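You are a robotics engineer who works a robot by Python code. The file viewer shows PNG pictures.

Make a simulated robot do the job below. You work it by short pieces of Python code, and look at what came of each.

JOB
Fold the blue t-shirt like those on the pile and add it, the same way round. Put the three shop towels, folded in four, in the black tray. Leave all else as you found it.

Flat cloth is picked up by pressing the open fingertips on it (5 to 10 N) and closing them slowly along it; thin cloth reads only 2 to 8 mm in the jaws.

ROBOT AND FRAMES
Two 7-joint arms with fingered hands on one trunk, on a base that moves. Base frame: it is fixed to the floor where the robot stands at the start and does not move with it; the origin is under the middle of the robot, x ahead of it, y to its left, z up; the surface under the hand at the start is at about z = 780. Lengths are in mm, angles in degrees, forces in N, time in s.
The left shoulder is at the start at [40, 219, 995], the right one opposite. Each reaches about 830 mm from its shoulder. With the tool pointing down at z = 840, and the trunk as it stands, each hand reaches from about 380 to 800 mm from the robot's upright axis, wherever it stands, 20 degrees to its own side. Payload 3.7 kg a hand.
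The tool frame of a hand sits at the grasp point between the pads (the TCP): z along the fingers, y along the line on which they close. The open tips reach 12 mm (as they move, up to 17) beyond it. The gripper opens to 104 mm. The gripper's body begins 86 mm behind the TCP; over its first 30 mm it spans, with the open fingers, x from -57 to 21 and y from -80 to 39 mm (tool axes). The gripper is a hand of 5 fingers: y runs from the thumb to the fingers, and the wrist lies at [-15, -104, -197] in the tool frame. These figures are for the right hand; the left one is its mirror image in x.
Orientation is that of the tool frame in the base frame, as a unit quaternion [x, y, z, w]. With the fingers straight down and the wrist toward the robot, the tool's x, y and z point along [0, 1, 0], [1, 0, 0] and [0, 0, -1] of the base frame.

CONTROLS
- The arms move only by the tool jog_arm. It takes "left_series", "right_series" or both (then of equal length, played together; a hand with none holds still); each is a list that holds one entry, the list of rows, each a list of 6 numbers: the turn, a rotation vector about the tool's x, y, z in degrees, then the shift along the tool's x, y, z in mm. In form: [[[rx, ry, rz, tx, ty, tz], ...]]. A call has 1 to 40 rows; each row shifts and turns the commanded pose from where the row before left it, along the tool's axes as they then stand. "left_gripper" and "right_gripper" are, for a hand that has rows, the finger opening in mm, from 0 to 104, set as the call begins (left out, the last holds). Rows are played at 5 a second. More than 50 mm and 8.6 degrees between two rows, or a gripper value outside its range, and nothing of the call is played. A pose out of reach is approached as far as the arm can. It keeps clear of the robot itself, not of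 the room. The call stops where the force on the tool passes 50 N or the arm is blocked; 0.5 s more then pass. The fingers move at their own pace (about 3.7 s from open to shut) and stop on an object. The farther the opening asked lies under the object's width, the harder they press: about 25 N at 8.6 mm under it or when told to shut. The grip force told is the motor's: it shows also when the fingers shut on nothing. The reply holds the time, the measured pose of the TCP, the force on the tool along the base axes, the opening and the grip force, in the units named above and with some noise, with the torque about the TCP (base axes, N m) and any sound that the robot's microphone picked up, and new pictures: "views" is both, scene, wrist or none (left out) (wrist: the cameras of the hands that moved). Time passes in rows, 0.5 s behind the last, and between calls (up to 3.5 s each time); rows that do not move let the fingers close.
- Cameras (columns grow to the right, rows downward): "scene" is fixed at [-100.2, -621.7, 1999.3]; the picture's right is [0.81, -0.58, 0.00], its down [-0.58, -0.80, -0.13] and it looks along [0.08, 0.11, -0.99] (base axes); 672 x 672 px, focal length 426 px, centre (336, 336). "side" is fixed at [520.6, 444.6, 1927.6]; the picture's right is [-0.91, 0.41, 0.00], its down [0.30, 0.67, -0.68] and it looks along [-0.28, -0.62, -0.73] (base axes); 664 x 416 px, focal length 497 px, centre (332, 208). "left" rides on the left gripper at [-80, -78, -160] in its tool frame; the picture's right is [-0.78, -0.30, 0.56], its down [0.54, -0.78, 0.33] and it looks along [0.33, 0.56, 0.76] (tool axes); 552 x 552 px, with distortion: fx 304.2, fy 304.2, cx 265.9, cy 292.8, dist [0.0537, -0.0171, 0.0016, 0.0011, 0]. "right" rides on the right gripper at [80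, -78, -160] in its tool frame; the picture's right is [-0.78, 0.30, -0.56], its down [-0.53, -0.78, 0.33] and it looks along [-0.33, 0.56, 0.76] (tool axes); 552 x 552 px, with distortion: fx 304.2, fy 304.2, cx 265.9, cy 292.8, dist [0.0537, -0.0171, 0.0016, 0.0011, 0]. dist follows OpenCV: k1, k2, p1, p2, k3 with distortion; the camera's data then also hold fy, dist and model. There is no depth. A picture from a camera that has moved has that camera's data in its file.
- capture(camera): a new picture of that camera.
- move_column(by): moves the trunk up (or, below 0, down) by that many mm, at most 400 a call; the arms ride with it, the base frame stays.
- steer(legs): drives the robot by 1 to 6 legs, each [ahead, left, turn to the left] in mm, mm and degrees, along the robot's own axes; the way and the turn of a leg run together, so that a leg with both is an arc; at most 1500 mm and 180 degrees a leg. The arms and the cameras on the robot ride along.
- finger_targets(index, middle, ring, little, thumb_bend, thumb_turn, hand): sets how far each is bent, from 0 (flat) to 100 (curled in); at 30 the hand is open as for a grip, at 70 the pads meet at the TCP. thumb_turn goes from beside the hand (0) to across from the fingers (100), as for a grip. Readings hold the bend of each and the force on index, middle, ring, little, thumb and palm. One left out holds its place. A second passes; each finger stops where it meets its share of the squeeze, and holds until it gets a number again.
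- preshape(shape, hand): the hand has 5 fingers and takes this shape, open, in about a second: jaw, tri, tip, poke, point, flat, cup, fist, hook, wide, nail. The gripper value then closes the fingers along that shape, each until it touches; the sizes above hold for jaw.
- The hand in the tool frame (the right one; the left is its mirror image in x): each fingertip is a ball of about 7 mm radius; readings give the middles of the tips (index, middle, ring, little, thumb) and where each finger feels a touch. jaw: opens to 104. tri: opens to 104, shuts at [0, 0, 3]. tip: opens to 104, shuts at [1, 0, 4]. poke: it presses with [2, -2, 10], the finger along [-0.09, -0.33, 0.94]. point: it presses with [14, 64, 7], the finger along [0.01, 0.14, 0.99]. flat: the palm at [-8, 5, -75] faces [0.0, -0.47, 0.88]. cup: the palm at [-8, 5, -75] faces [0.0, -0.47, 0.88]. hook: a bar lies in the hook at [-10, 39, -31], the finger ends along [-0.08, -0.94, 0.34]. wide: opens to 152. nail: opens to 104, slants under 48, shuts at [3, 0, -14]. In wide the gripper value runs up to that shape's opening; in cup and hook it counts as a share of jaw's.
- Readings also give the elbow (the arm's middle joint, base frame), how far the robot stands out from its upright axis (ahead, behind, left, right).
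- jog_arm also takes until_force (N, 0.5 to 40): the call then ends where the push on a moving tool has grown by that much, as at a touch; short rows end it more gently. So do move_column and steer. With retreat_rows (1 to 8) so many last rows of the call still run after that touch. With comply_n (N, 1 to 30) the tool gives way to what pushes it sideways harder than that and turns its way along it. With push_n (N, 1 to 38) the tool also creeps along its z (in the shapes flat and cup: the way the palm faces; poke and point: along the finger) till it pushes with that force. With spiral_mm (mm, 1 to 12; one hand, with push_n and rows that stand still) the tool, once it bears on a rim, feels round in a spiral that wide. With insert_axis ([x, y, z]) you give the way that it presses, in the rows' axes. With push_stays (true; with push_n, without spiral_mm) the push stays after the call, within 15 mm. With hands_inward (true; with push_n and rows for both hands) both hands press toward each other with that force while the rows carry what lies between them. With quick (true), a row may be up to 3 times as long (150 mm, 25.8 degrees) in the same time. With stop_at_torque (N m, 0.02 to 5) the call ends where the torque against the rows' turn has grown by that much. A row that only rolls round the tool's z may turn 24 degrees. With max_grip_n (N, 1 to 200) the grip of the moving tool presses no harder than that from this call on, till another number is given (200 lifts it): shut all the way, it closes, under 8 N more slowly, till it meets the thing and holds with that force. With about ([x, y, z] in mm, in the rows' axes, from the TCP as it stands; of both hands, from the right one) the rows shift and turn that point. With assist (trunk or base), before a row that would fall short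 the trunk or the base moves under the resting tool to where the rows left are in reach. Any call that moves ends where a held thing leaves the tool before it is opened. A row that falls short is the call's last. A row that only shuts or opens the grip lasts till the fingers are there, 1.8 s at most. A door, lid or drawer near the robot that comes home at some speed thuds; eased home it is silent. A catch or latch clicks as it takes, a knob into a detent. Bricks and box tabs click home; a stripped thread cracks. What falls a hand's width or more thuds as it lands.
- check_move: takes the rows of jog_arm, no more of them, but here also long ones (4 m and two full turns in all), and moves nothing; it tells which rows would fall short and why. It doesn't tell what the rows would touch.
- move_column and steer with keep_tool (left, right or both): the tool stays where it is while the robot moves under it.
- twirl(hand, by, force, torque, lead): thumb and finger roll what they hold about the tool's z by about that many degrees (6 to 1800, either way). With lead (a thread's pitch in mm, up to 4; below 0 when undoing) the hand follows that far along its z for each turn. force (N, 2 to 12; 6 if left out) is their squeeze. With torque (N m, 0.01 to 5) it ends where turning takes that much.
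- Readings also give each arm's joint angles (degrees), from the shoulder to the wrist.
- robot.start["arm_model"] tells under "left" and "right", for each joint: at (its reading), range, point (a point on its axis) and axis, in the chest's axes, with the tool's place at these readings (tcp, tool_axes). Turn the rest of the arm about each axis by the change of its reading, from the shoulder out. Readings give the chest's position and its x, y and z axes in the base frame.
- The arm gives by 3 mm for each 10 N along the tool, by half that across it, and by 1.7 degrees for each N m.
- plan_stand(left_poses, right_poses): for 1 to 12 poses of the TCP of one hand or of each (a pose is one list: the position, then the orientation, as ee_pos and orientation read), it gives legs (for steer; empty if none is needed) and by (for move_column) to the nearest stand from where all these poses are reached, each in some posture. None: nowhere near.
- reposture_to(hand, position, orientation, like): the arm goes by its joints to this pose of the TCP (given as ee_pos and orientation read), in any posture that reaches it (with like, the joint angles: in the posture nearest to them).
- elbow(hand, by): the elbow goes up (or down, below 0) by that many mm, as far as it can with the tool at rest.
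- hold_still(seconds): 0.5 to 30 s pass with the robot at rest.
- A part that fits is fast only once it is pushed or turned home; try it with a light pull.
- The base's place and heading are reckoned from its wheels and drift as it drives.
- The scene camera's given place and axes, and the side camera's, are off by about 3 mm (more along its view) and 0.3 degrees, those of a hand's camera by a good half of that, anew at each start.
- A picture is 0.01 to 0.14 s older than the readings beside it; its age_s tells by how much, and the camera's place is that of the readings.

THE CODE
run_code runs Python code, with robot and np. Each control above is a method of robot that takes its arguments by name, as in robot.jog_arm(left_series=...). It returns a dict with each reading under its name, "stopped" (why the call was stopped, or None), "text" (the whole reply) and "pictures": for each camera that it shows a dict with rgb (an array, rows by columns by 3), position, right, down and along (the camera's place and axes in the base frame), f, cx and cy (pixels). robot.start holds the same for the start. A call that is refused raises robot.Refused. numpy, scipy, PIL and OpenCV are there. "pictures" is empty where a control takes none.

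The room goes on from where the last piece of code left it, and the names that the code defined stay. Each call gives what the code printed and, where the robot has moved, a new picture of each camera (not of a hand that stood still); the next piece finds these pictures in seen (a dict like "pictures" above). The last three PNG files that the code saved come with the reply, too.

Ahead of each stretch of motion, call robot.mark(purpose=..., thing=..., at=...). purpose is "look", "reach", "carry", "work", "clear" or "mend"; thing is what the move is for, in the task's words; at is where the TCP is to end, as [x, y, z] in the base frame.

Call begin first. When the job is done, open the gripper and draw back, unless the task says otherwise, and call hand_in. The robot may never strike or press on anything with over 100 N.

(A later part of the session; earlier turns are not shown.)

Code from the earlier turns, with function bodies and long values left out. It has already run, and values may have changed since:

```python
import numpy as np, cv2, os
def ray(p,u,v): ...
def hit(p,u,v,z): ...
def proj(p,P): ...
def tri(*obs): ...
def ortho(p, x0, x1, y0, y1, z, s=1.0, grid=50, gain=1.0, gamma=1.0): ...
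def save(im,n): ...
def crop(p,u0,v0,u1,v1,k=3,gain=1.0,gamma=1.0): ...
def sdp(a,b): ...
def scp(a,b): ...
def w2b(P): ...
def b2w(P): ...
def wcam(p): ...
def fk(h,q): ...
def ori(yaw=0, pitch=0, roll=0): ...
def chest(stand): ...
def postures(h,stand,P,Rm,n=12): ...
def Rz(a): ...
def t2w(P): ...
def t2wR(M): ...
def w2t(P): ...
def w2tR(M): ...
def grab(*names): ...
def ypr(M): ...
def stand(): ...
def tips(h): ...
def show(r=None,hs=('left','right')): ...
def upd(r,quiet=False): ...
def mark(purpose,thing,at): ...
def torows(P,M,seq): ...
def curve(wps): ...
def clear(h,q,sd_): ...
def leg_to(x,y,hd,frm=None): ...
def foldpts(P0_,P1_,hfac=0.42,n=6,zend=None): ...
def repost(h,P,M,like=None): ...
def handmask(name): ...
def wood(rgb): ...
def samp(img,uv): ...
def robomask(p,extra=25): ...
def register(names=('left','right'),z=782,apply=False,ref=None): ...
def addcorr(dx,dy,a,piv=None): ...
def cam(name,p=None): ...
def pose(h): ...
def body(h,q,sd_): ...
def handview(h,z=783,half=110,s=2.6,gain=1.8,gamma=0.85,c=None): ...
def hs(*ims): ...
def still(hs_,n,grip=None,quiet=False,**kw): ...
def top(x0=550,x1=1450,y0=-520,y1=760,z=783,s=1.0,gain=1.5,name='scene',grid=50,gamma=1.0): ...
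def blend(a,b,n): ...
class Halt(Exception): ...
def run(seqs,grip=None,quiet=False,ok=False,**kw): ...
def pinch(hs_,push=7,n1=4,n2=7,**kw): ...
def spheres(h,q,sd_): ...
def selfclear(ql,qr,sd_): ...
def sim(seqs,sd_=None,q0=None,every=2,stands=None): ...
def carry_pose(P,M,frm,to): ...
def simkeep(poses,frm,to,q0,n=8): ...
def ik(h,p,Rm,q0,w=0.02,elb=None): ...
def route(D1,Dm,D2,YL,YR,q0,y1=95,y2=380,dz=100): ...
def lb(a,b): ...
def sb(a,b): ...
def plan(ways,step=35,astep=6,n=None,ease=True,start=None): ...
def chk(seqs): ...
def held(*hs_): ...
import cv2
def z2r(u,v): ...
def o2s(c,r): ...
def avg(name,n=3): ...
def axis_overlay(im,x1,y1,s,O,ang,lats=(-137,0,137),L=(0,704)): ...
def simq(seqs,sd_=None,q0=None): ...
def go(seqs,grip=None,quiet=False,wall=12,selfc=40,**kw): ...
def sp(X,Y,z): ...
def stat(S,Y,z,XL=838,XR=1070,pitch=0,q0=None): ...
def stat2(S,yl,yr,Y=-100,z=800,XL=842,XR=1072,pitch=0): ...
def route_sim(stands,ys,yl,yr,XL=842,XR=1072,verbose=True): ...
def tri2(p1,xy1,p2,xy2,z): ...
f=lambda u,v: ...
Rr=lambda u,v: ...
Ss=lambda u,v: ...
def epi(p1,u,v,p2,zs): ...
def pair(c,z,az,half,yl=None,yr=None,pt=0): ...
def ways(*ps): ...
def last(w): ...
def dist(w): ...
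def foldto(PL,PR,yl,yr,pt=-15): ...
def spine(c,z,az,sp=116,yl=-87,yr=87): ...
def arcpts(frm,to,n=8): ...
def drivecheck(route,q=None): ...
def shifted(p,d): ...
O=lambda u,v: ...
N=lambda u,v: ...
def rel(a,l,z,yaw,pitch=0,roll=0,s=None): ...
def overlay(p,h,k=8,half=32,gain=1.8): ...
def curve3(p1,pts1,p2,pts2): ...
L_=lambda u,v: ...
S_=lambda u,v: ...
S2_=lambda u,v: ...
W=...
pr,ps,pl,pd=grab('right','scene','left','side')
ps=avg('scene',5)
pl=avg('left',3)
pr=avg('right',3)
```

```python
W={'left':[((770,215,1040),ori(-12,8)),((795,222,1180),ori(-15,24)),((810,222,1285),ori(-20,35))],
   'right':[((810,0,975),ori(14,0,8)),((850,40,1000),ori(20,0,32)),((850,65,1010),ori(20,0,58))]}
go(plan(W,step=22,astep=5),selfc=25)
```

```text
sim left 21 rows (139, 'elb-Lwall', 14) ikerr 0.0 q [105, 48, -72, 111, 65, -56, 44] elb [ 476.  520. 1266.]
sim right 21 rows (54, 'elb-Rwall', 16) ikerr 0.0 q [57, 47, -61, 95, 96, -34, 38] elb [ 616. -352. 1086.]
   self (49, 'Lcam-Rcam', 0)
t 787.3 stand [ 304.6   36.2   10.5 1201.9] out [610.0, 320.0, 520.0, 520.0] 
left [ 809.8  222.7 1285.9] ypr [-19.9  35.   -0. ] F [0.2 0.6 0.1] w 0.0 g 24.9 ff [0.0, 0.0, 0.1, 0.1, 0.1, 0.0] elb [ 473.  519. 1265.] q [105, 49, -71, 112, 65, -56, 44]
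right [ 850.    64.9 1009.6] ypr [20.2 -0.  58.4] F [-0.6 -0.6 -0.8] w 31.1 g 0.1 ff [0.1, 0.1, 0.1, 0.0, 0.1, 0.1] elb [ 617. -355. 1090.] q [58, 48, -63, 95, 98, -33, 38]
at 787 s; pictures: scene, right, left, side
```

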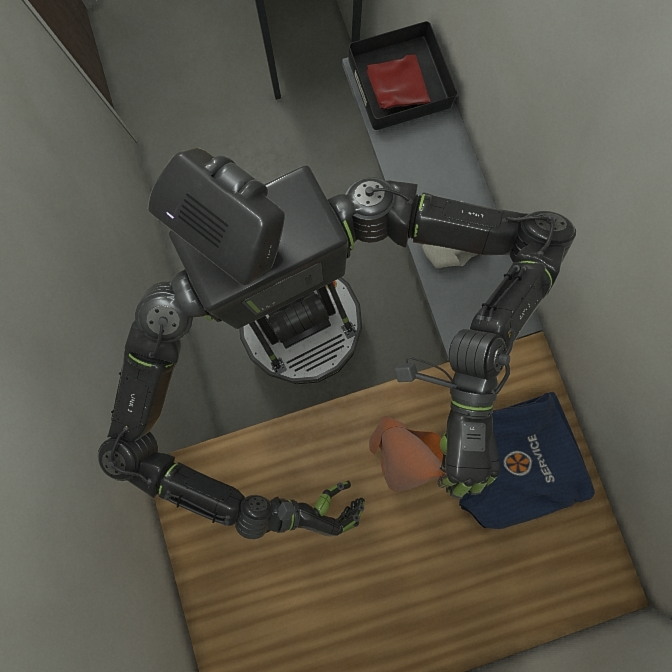

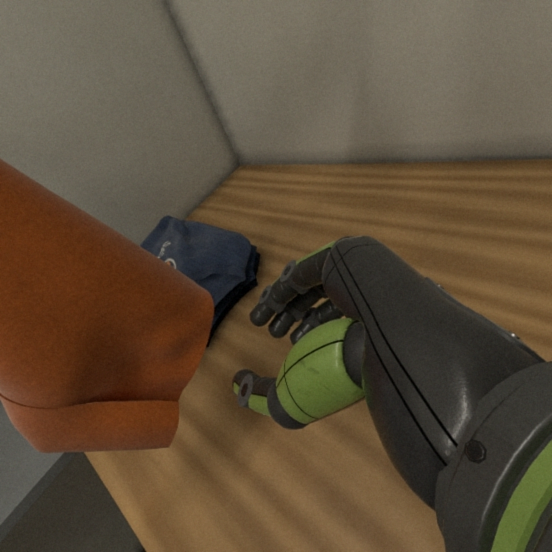

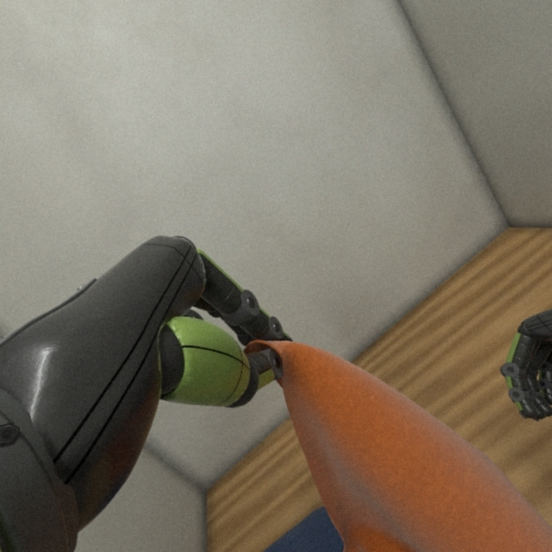

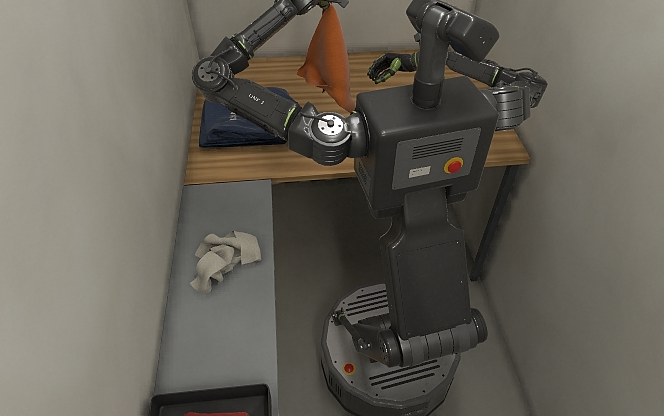

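```python
pr,ps,pl,pd=grab('right','scene','left','side')
save(hs(crop(pr,0,150,300,500,3,2.2),crop(ps,355,400,475,520,8,1.7)),'a')
save(crop(pd,280,0,380,130,7,1.6),'b')
```

```text
at 789 s; pictures: a.png, b.png
```

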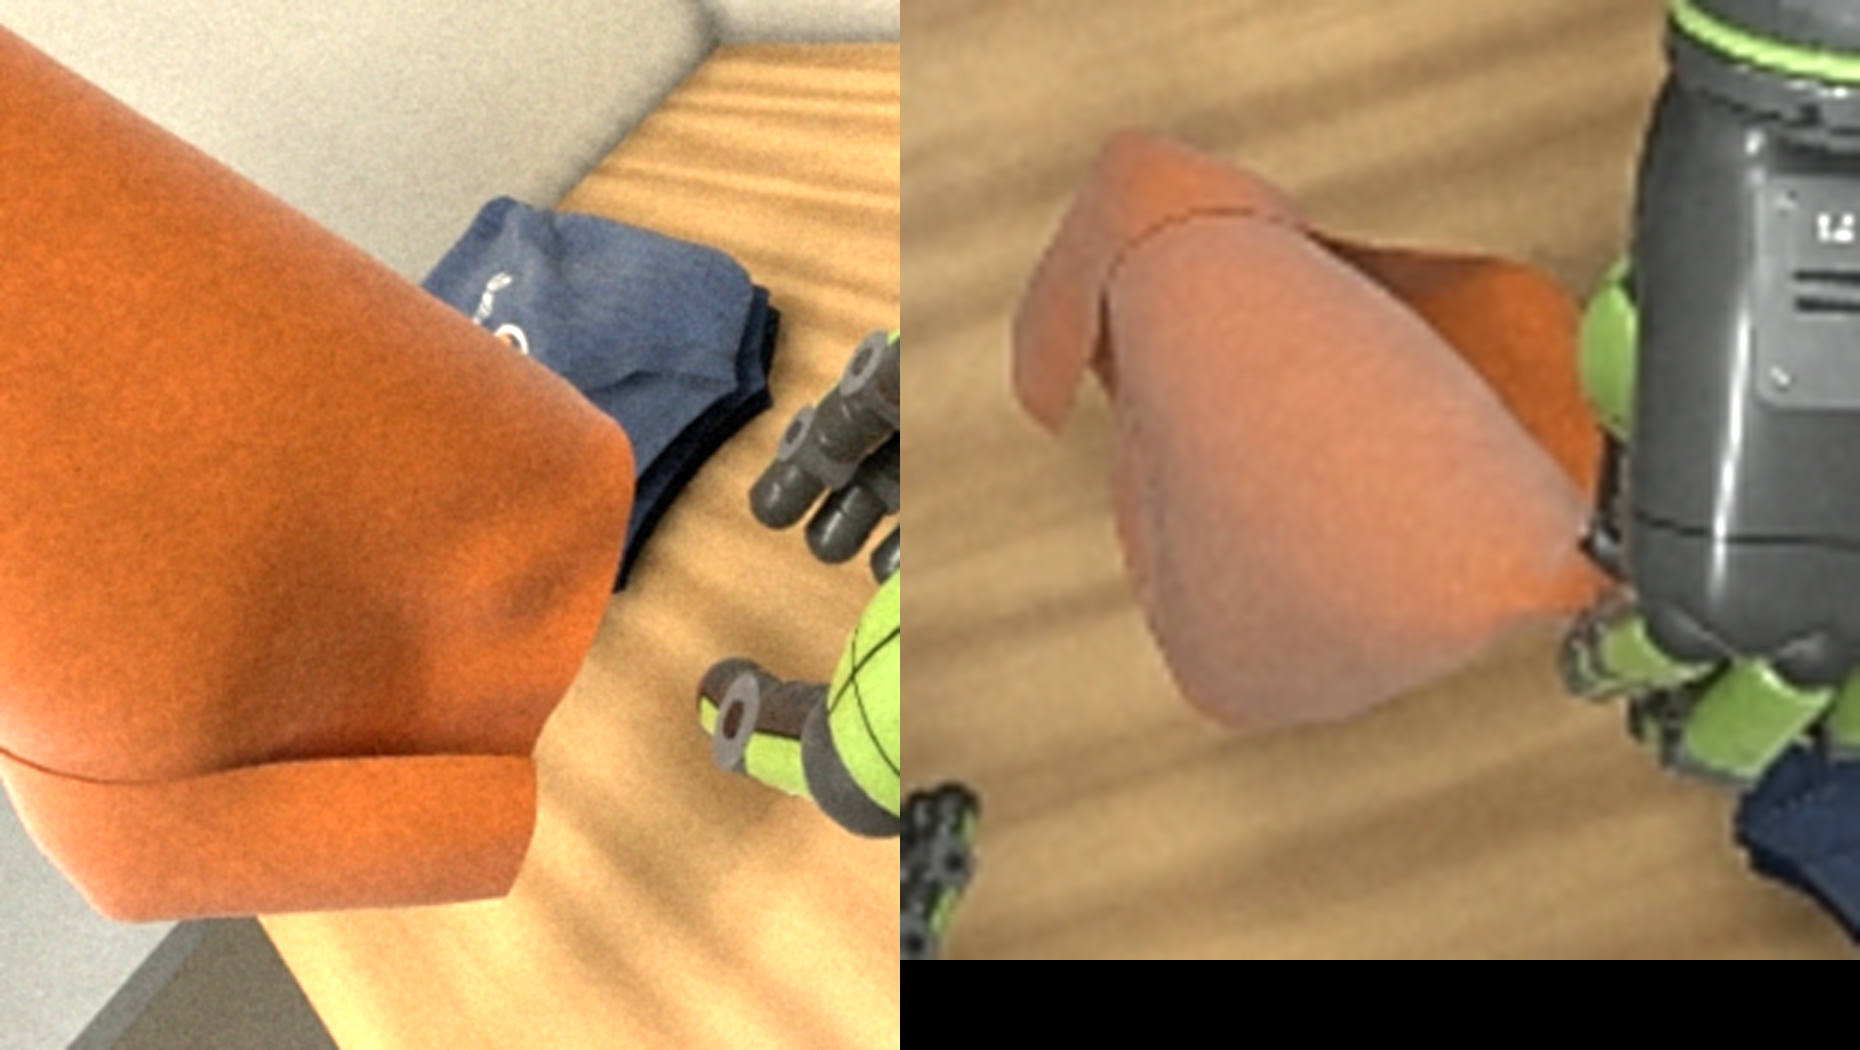

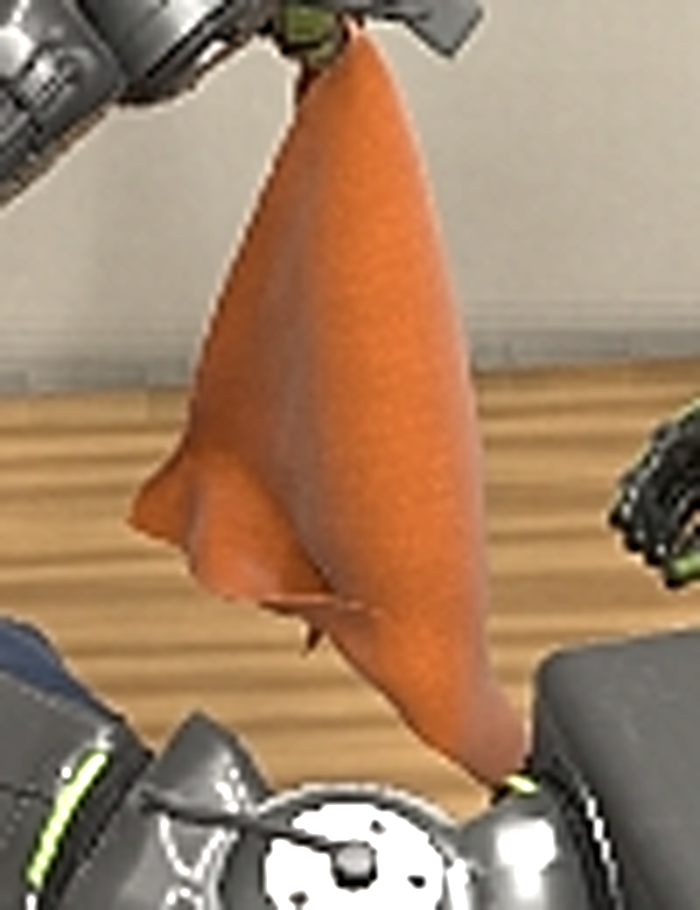

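```python
pr,ps,pl,pd=[avg(n,2) for n in ('right','scene','left','side')]
Bp=pose('left')[0]
def onsphere(p,u,v,C,r):
    o,d=ray(p,u,v);d=d/np.linalg.norm(d);b=np.dot(C-o,d);q=r*r-np.linalg.norm(C-o)**2+b*b
    return [(o+d*(b+s*np.sqrt(q))).round(0) for s in (-1,1)] if q>0 else ('miss',(o+d*b).round(0))
print('A',onsphere(pd,298.6,75,Bp,285),onsphere(pd,298.6,75,Bp,305))
print('tip',onsphere(pd,324.3,93,Bp,305))
Rr=lambda u,v:(pr,u/3,150+v/3);Ss=lambda u,v:(ps,355+(u-900)/8,400+v/8)
for n,a,b in (('Dcuff',(535,758),(1095,365)),('Dfold',(510,895),(1058,435)),('cuffbend',(120,918),(1130,130)),('lobe',(632,445),(1230,725))):
    X,e=tri(Rr(*a),Ss(*b));print(n,X,e,round(np.linalg.norm(X-Bp)))
save(hs(crop(pd,285,35,365,120,10,1.7),crop(pl,250,330,552,552,3,1.8)),'a')
save(crop(ps,400,405,465,490,11,1.7),'b')
```

```text
A [array([ 550.,  321., 1221.]), array([ 870.,  310., 1021.])] [array([ 526.,  322., 1236.]), array([ 894.,  310., 1006.])]
tip [array([ 527.,  257., 1177.]), array([816., 230., 981.])]
Dcuff [784.6 159.6 933.6] [6.2, 6.2] 359
Dfold [777.9 133.1 949.2] [15.7, 15.7] 350
cuffbend [709.1 185.2 990.5] [0.9, 0.9] 314
lobe [876.5 159.6 989. ] [0.7, 0.7] 311
at 789 s; pictures: a.png, b.png
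```

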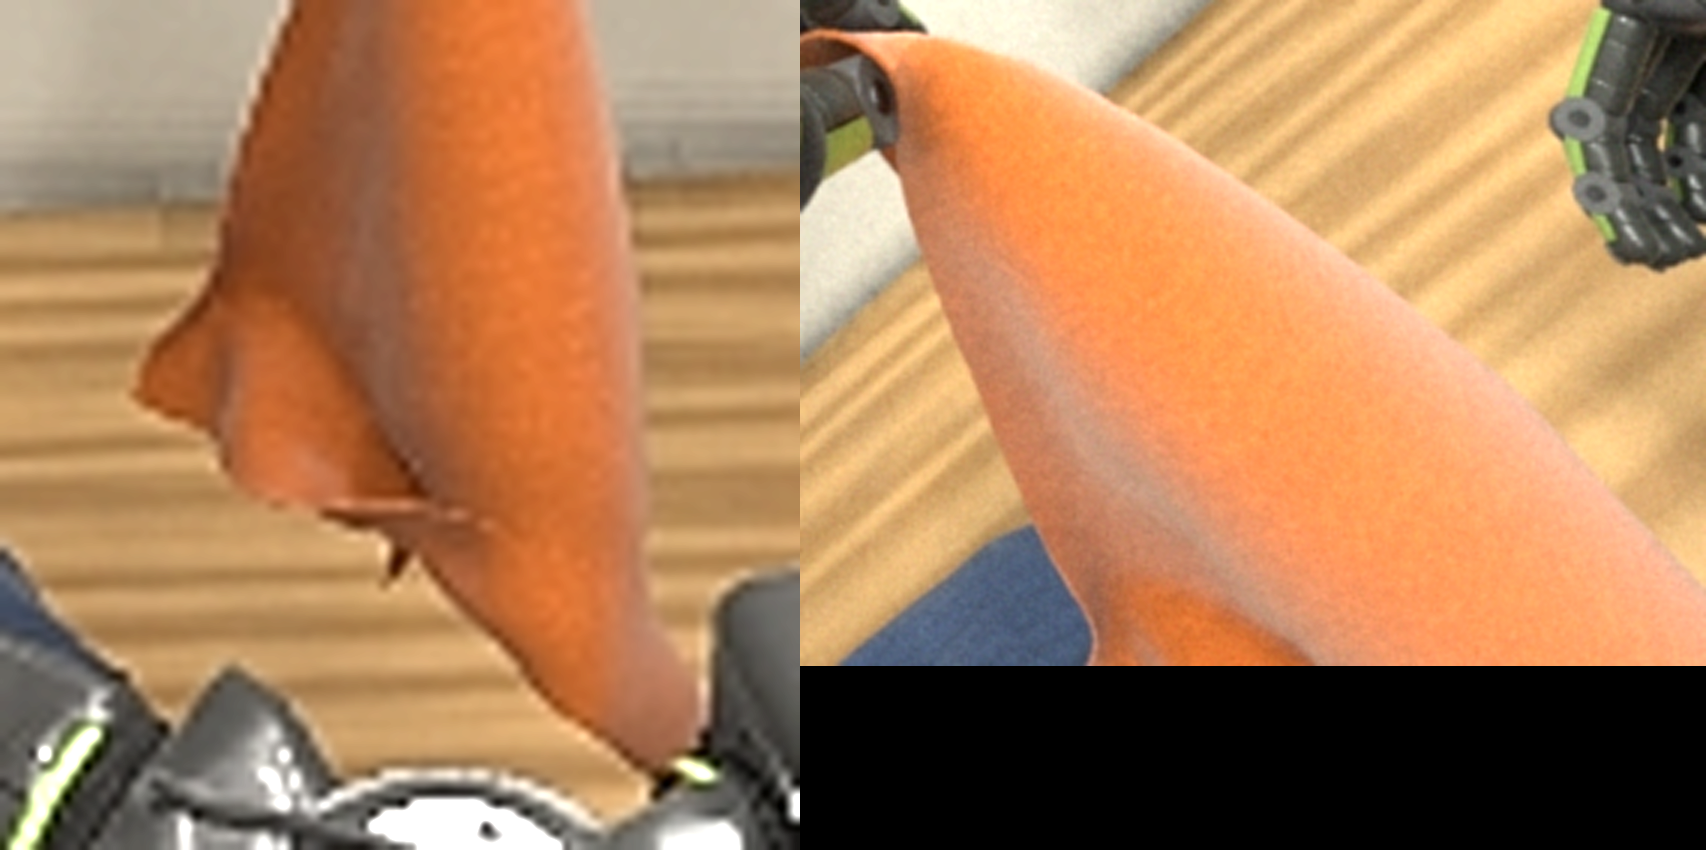

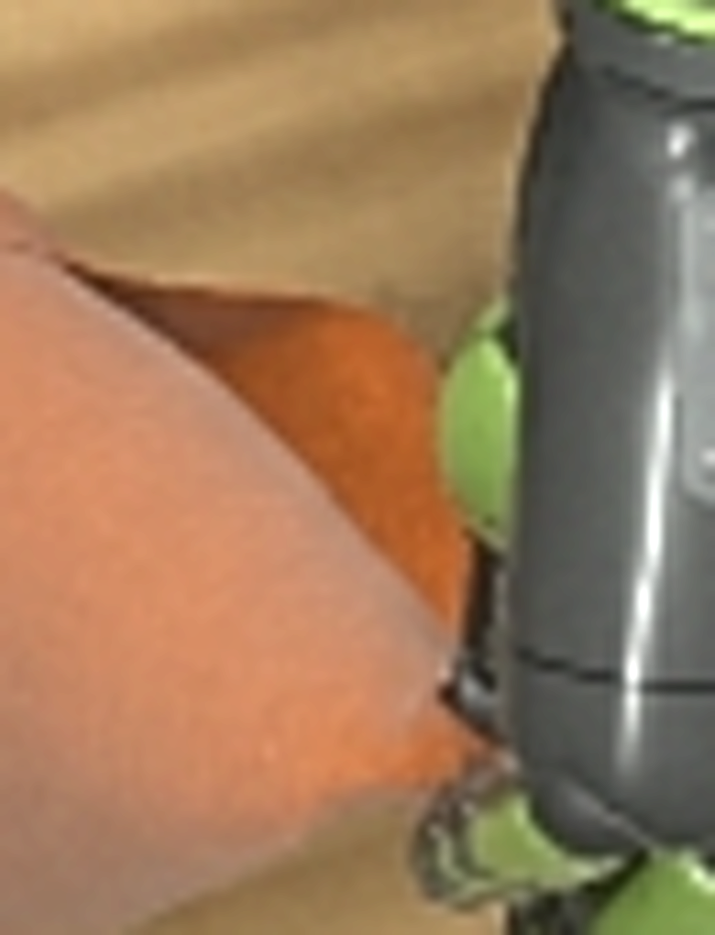

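```python
B0=pose('left')[0]
for tgt,yl,pt,rl in (((760,200,1230),-105,20,0),((760,200,1230),-110,10,-15),((740,200,1220),-115,10,20),((740,190,1220),-110,25,20),((730,210,1220),-120,20,30)):
    w=plan({'left':[((B0+tgt)/2,ori((yl-20)/2,(35+pt)/2,rl/2)),(tgt,ori(yl,pt,rl))]},step=22,astep=5);print(tgt,yl,pt,rl);sim(w)
print([(j['range']) for j in robot.start['arm_model']['left']['joints']] if 'joints' in robot.start['arm_model']['left'] else robot.start['arm_model']['left'].keys())
```

```text
(760, 200, 1230) -105 20 0
sim left 21 rows (132, 'elb-Lwall', 4) ikerr 0.0 q [99, 26, -68, 58, 140, -99, -65] elb [ 566.  432. 1253.]
   self (200, 'Lcam-head', 0)
(760, 200, 1230) -110 10 -15
sim left 24 rows (136, 'elb-Lwall', 2) ikerr 0.8 q [113, 10, -106, 34, 163, -114, -74] elb [ 583.  350. 1323.]
   self (184, 'Llf-Rcam', 23)
(740, 200, 1220) -115 10 20
sim left 24 rows (133, 'elb-Lwall', 4) ikerr 0.0 q [94, 33, -60, 78, 130, -93, -75] elb [ 544.  466. 1233.]
   self (197, 'Lcam-head', 2)
(740, 190, 1220) -110 25 20
sim left 22 rows (128, 'elb-Lwall', 4) ikerr 0.0 q [85, 32, -51, 77, 134, -91, -74] elb [ 548.  464. 1190.]
   self (196, 'Lcam-head', 2)
(730, 210, 1220) -120 20 30
sim left 25 rows (126, 'elb-Lwall', 6) ikerr 0.0 q [87, 36, -53, 78, 137, -93, -88] elb [ 534.  479. 1199.]
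   self (195, 'Lcam-head', 2)
dict_keys(['at', 'range', 'point', 'axis', 'slides', 'tcp', 'tool_axes'])
at 789 s; pictures: none, as the robot has not moved
```

```python
tgt=np.array([755,205,1245.])
go(plan({'left':[((B0+tgt)/2,ori(-62,26,8)),(tgt,ori(-108,16,18))]},step=22,astep=5))
```

```text
sim left 22 rows (132, 'elb-Lwall', 4) ikerr 0.0 q [95, 31, -58, 72, 131, -93, -71] elb [ 548.  460. 1239.]
   self (198, 'Lcam-head', 2)
t 794.3 stand [ 304.6   36.2   10.5 1202.5] out [610.0, 310.0, 450.0, 520.0] 
left [ 754.8  205.2 1244. ] ypr [-108.    16.3   18.1] F [-0.   0.4  0.4] w 0.0 g 25.5 ff [0.0, 0.1, 0.1, 0.0, 0.0, 0.0] elb [ 545.  461. 1237.] q [95, 32, -57, 73, 132, -93, -71]
right [ 850.3   65.  1009.4] ypr [20.2 -0.  58.4] F [-0.4 -0.7 -0.6] w 31.1 g 0.1 ff [0.1, 0.0, 0.1, 0.2, 0.0, 0.0] elb [ 617. -355. 1090.] q [58, 48, -63, 95, 98, -32, 38]
at 794 s; pictures: scene, left, side
```

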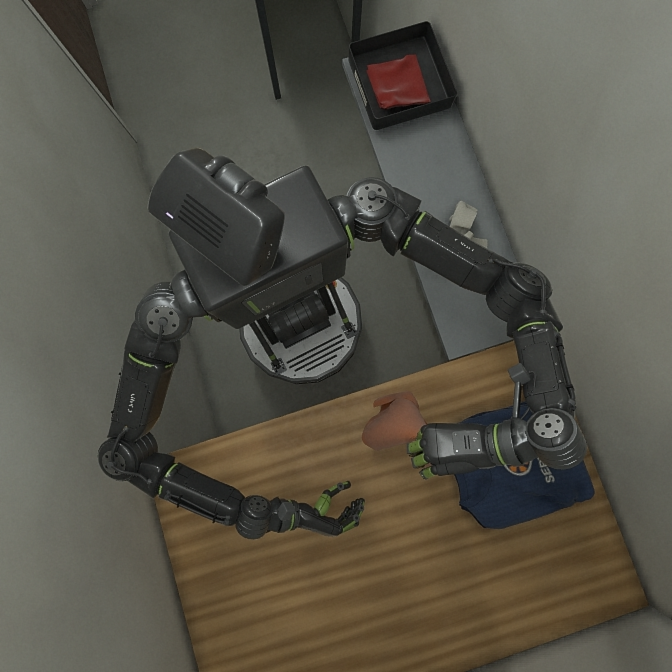

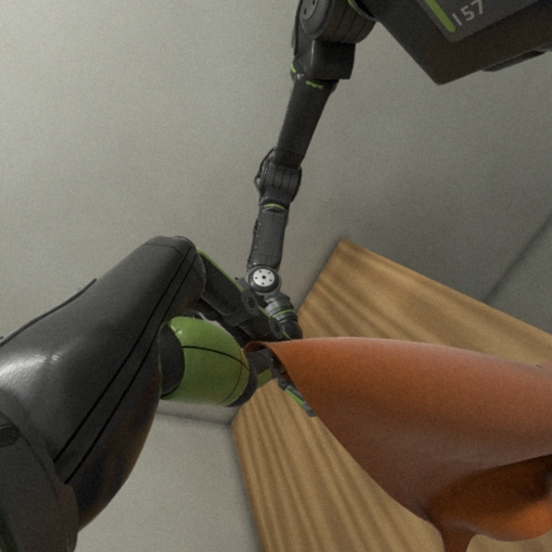

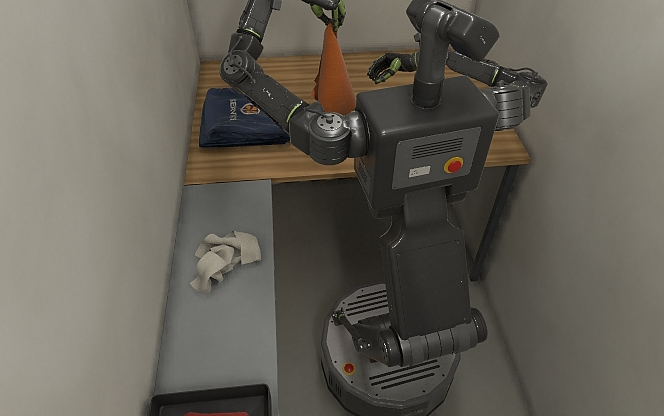

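```python
pr,ps,pl,pd=grab('right','scene','left','side')
save(hs(crop(pr,0,150,300,500,3,2.2),crop(ps,345,385,465,505,8,1.7)),'a')
save(crop(pd,280,10,400,140,7,1.6),'b')
```

```text
at 795 s; pictures: a.png, b.png
```

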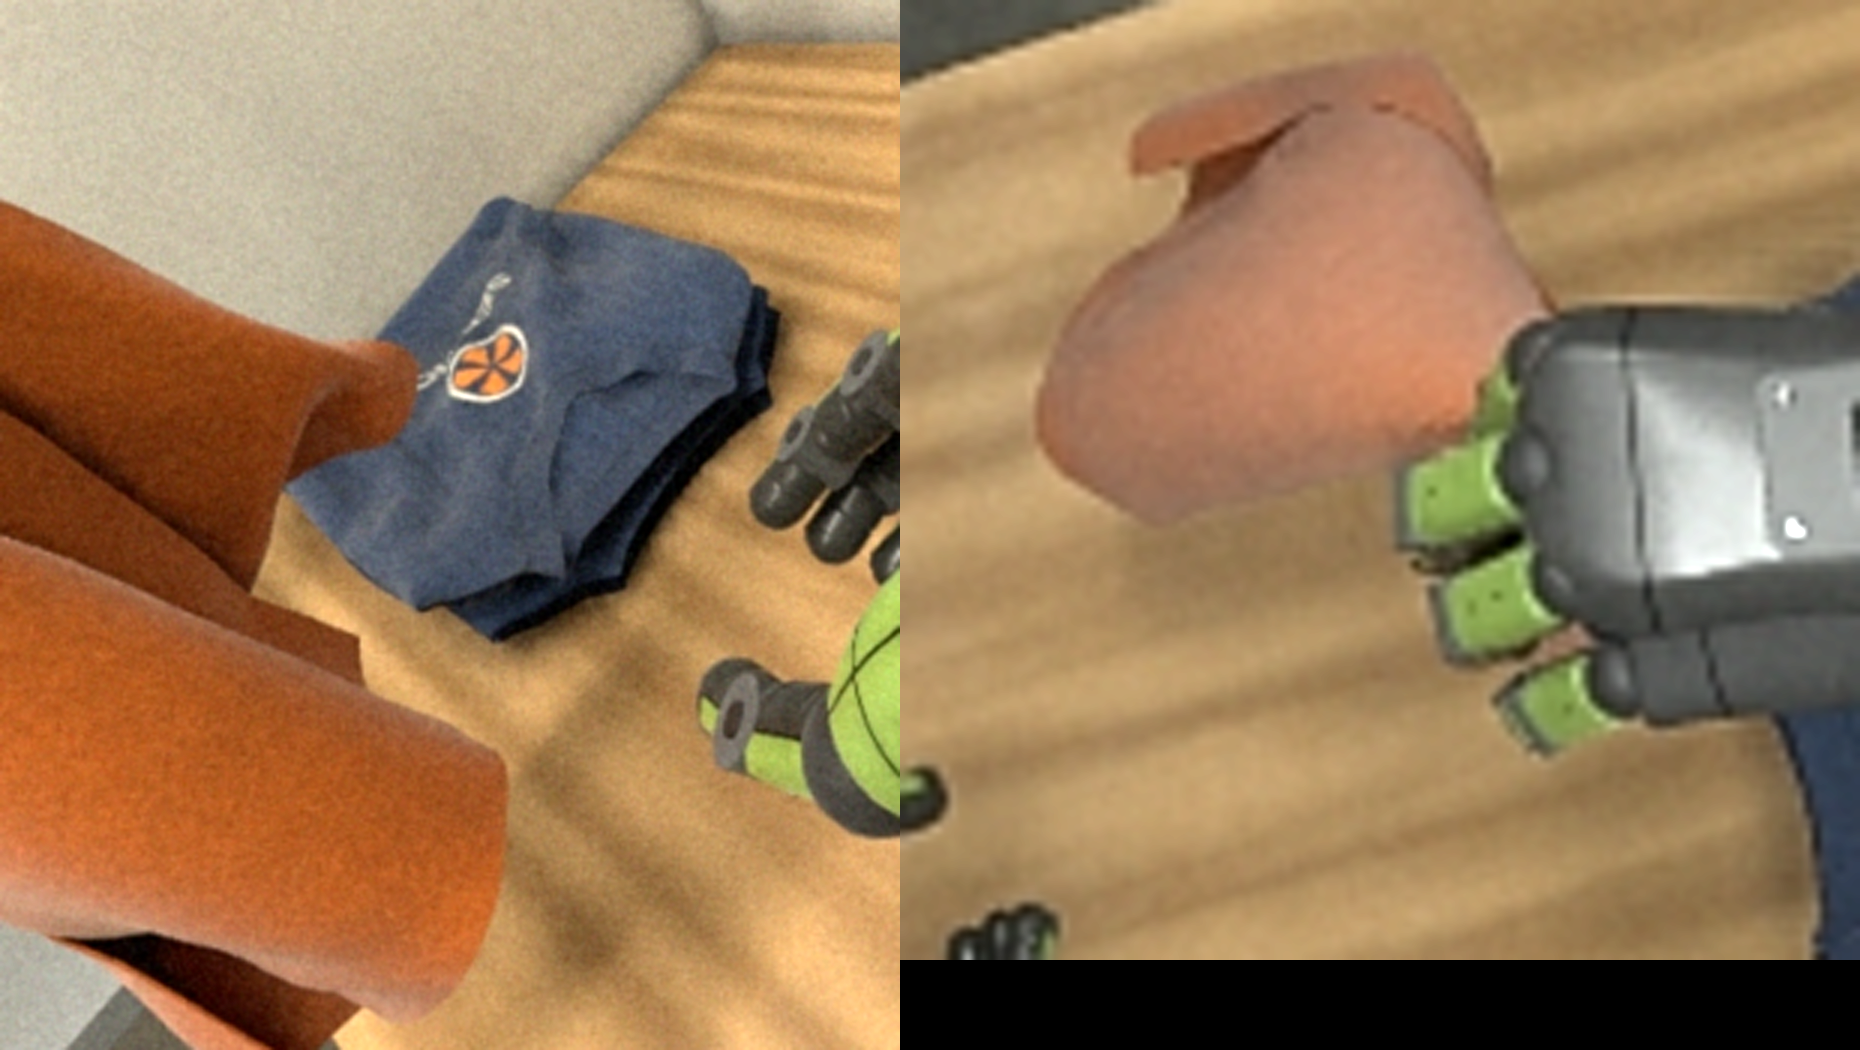

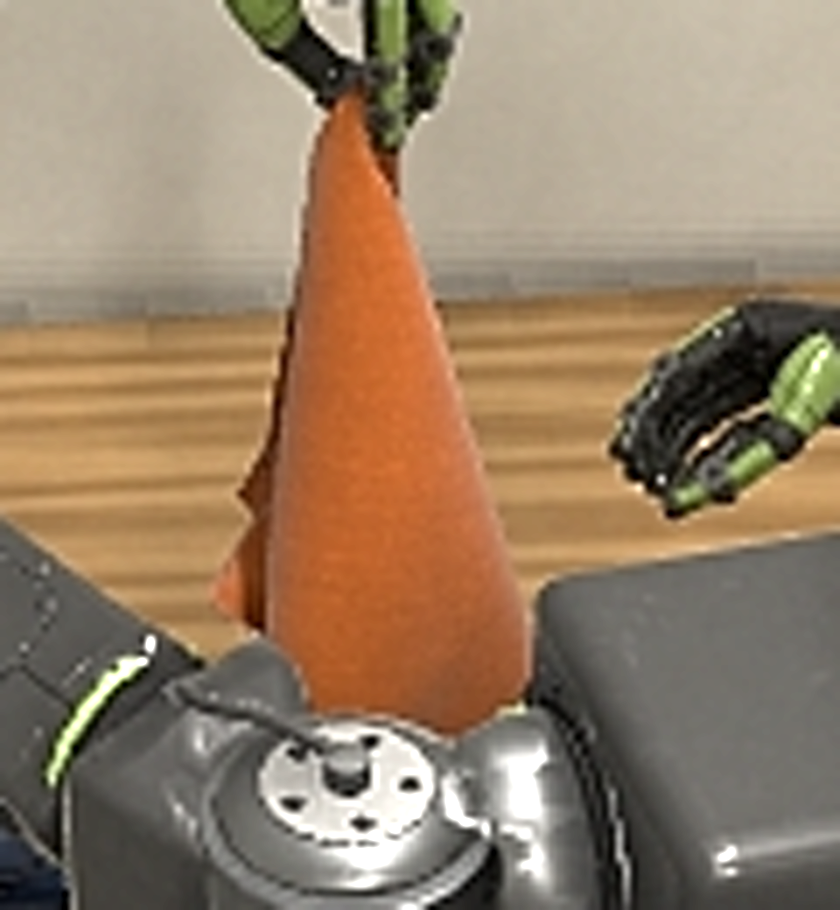

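```python
pr,ps,pl,pd=[avg(n,3) for n in ('right','scene','left','side')]
Bp=pose('left')[0]
im=crop(pr,40,220,170,350,7,3.0)
for (p,u,v),col in (((pd,314,80.7),(0,255,255)),((pd,310.8,96),(255,255,0)),((pl,439,530),(0,255,0)),((pl,445,551),(255,0,255))):
    for z,q in zip(range(940,1061,10),epi(p,u,v,pr,range(940,1061,10))):
        c=(int((q[0]-40+.5)*7),int((q[1]-220+.5)*7));cv2.circle(im,c,3,col,-1);cv2.putText(im,str(z),(c[0]+4,c[1]),0,.4,col,1)
save(hs(im,crop(pl,380,440,552,552,5,2.0)),'a')
save(crop(ps,400,430,460,490,14,1.7),'b')
```

```text
at 795 s; pictures: a.png, b.png
```

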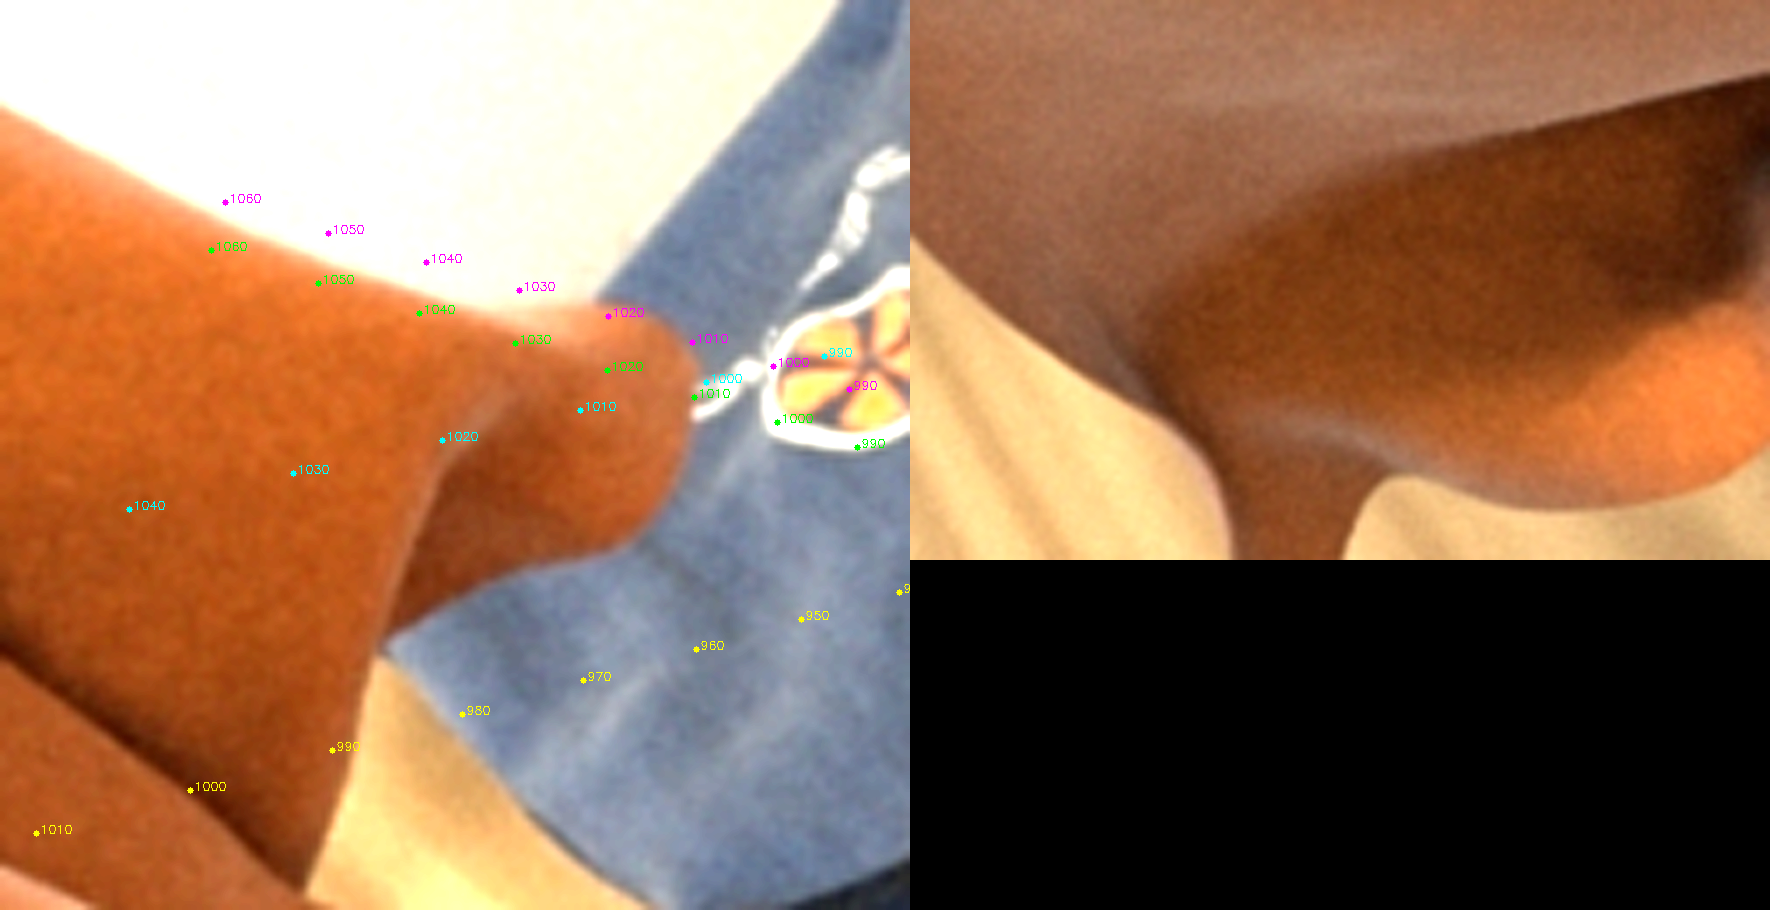

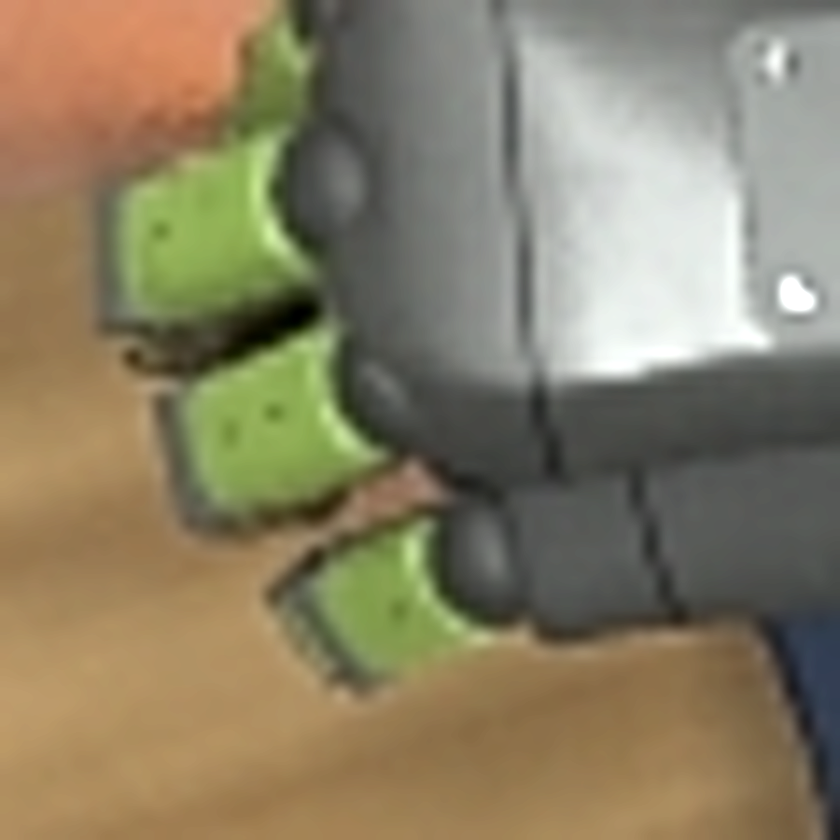

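```python
print(hit(pd,314,80.7,1002).round(0),hit(pl,439,530,1040).round(0),hit(pl,445,551,1020).round(0),hit(pl,470,551,1000).round(0),hit(ps,427.9,465,1010).round(0))
tgt=np.array([735,175,1235.])
W={'left':[((745,190,1240),ori(-117,15,22)),(tgt,ori(-126,14,26))],'right':[((862,95,1055),ori(62,18,28)),((850,150,1075),ori(108,28,0))]}
w=plan(W,step=20,astep=6);q=sim(w)
sim(plan({'right':[((825,180,995),ori(112,25,0))]},start=last(w)),None,q)
```

```text
[ 861.  260. 1002.] [ 842.  251. 1040.] [ 860.  256. 1020.] [ 850.  261. 1000.] [ 841.  244. 1010.]
sim left 20 rows (190, 'elb-Lwall', 0) ikerr 0.0 q [97, 30, -64, 73, 139, -94, -88] elb [ 554.  452. 1245.]
sim right 20 rows (57, 'elb-Rwall', 0) ikerr 0.0 q [74, 16, -52, 55, 116, -79, -66] elb [ 692. -187. 1128.]
   self (147, 'Llf-Rpalm', 19)
sim right 4 rows (213, 'elb-Rwall', 0) ikerr 0.0 q [68, 12, -56, 54, 113, -76, -72] elb [ 682. -165. 1096.]
   self (152, 'Llf-Rpalm', 0)
at 795 s; pictures: none, as the robot has not moved
```

```python
W={'left':[((745,190,1240),ori(-116,15,22)),(tgt,ori(-124,14,25))],'right':[((868,95,1050),ori(58,18,28)),((858,150,1075),ori(100,28,0))]}
go(plan(W,step=20,astep=6),grip={'right':36})
```

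```text
sim left 19 rows (190, 'elb-Lwall', 0) ikerr 0.0 q [97, 30, -64, 74, 139, -93, -86] elb [ 552.  454. 1245.]
sim right 19 rows (57, 'elb-Rwall', 0) ikerr 0.0 q [72, 20, -53, 63, 113, -70, -58] elb [ 688. -208. 1121.]
   self (147, 'Llf-Rpalm', 18)
t 799.1 stand [ 304.6   36.2   10.5 1202.1] out [630.0, 310.0, 440.0, 390.0] 
left [ 735.2  175.4 1234.6] ypr [-123.9   14.    24.8] F [-0.2  0.6  0.6] w 0.0 g 24.6 ff [0.0, 0.0, 0.0, 0.0, 0.0, 0.0] elb [ 560.  444. 1225.] q [92, 28, -54, 75, 133, -97, -82]
right [ 857.5  150.5 1074.5] ypr [100.   28.1   0.3] F [-0.7 -0.2 -0.5] w 36.3 g 0.1 ff [0.1, 0.0, 0.0, 0.0, 0.0, 0.1] elb [ 687. -211. 1120.] q [72, 20, -53, 64, 113, -70, -57]
at 799 s; pictures: scene, right, left, side
```

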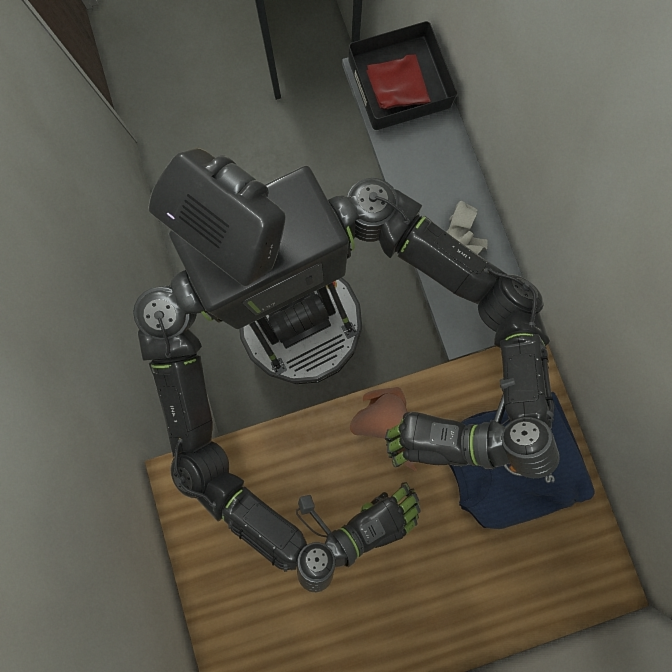

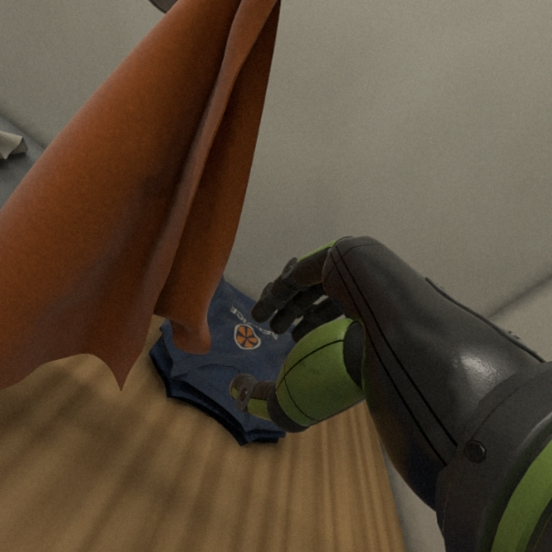

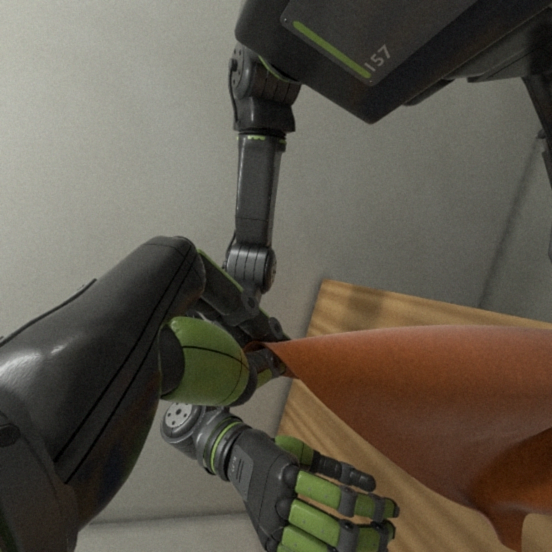

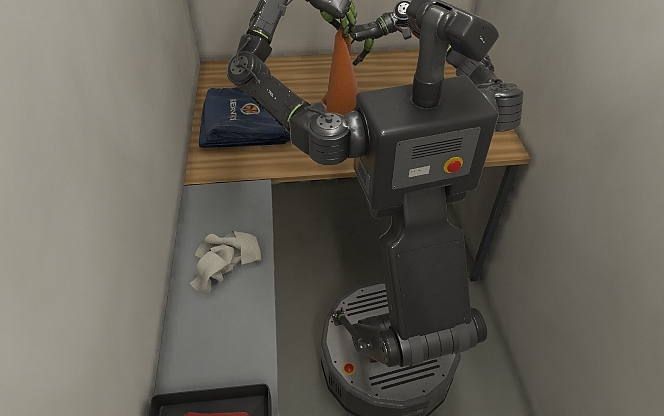

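```python
pr,ps,pl,pd=grab('right','scene','left','side')
save(hs(crop(pr,50,230,370,552,3,2.3),crop(pl,330,330,552,552,4,2.0)),'a')
save(hs(crop(pd,300,30,400,130,8,1.6),crop(ps,360,410,460,510,8,1.7)),'b')
```

```text
at 801 s; pictures: a.png, b.png
```

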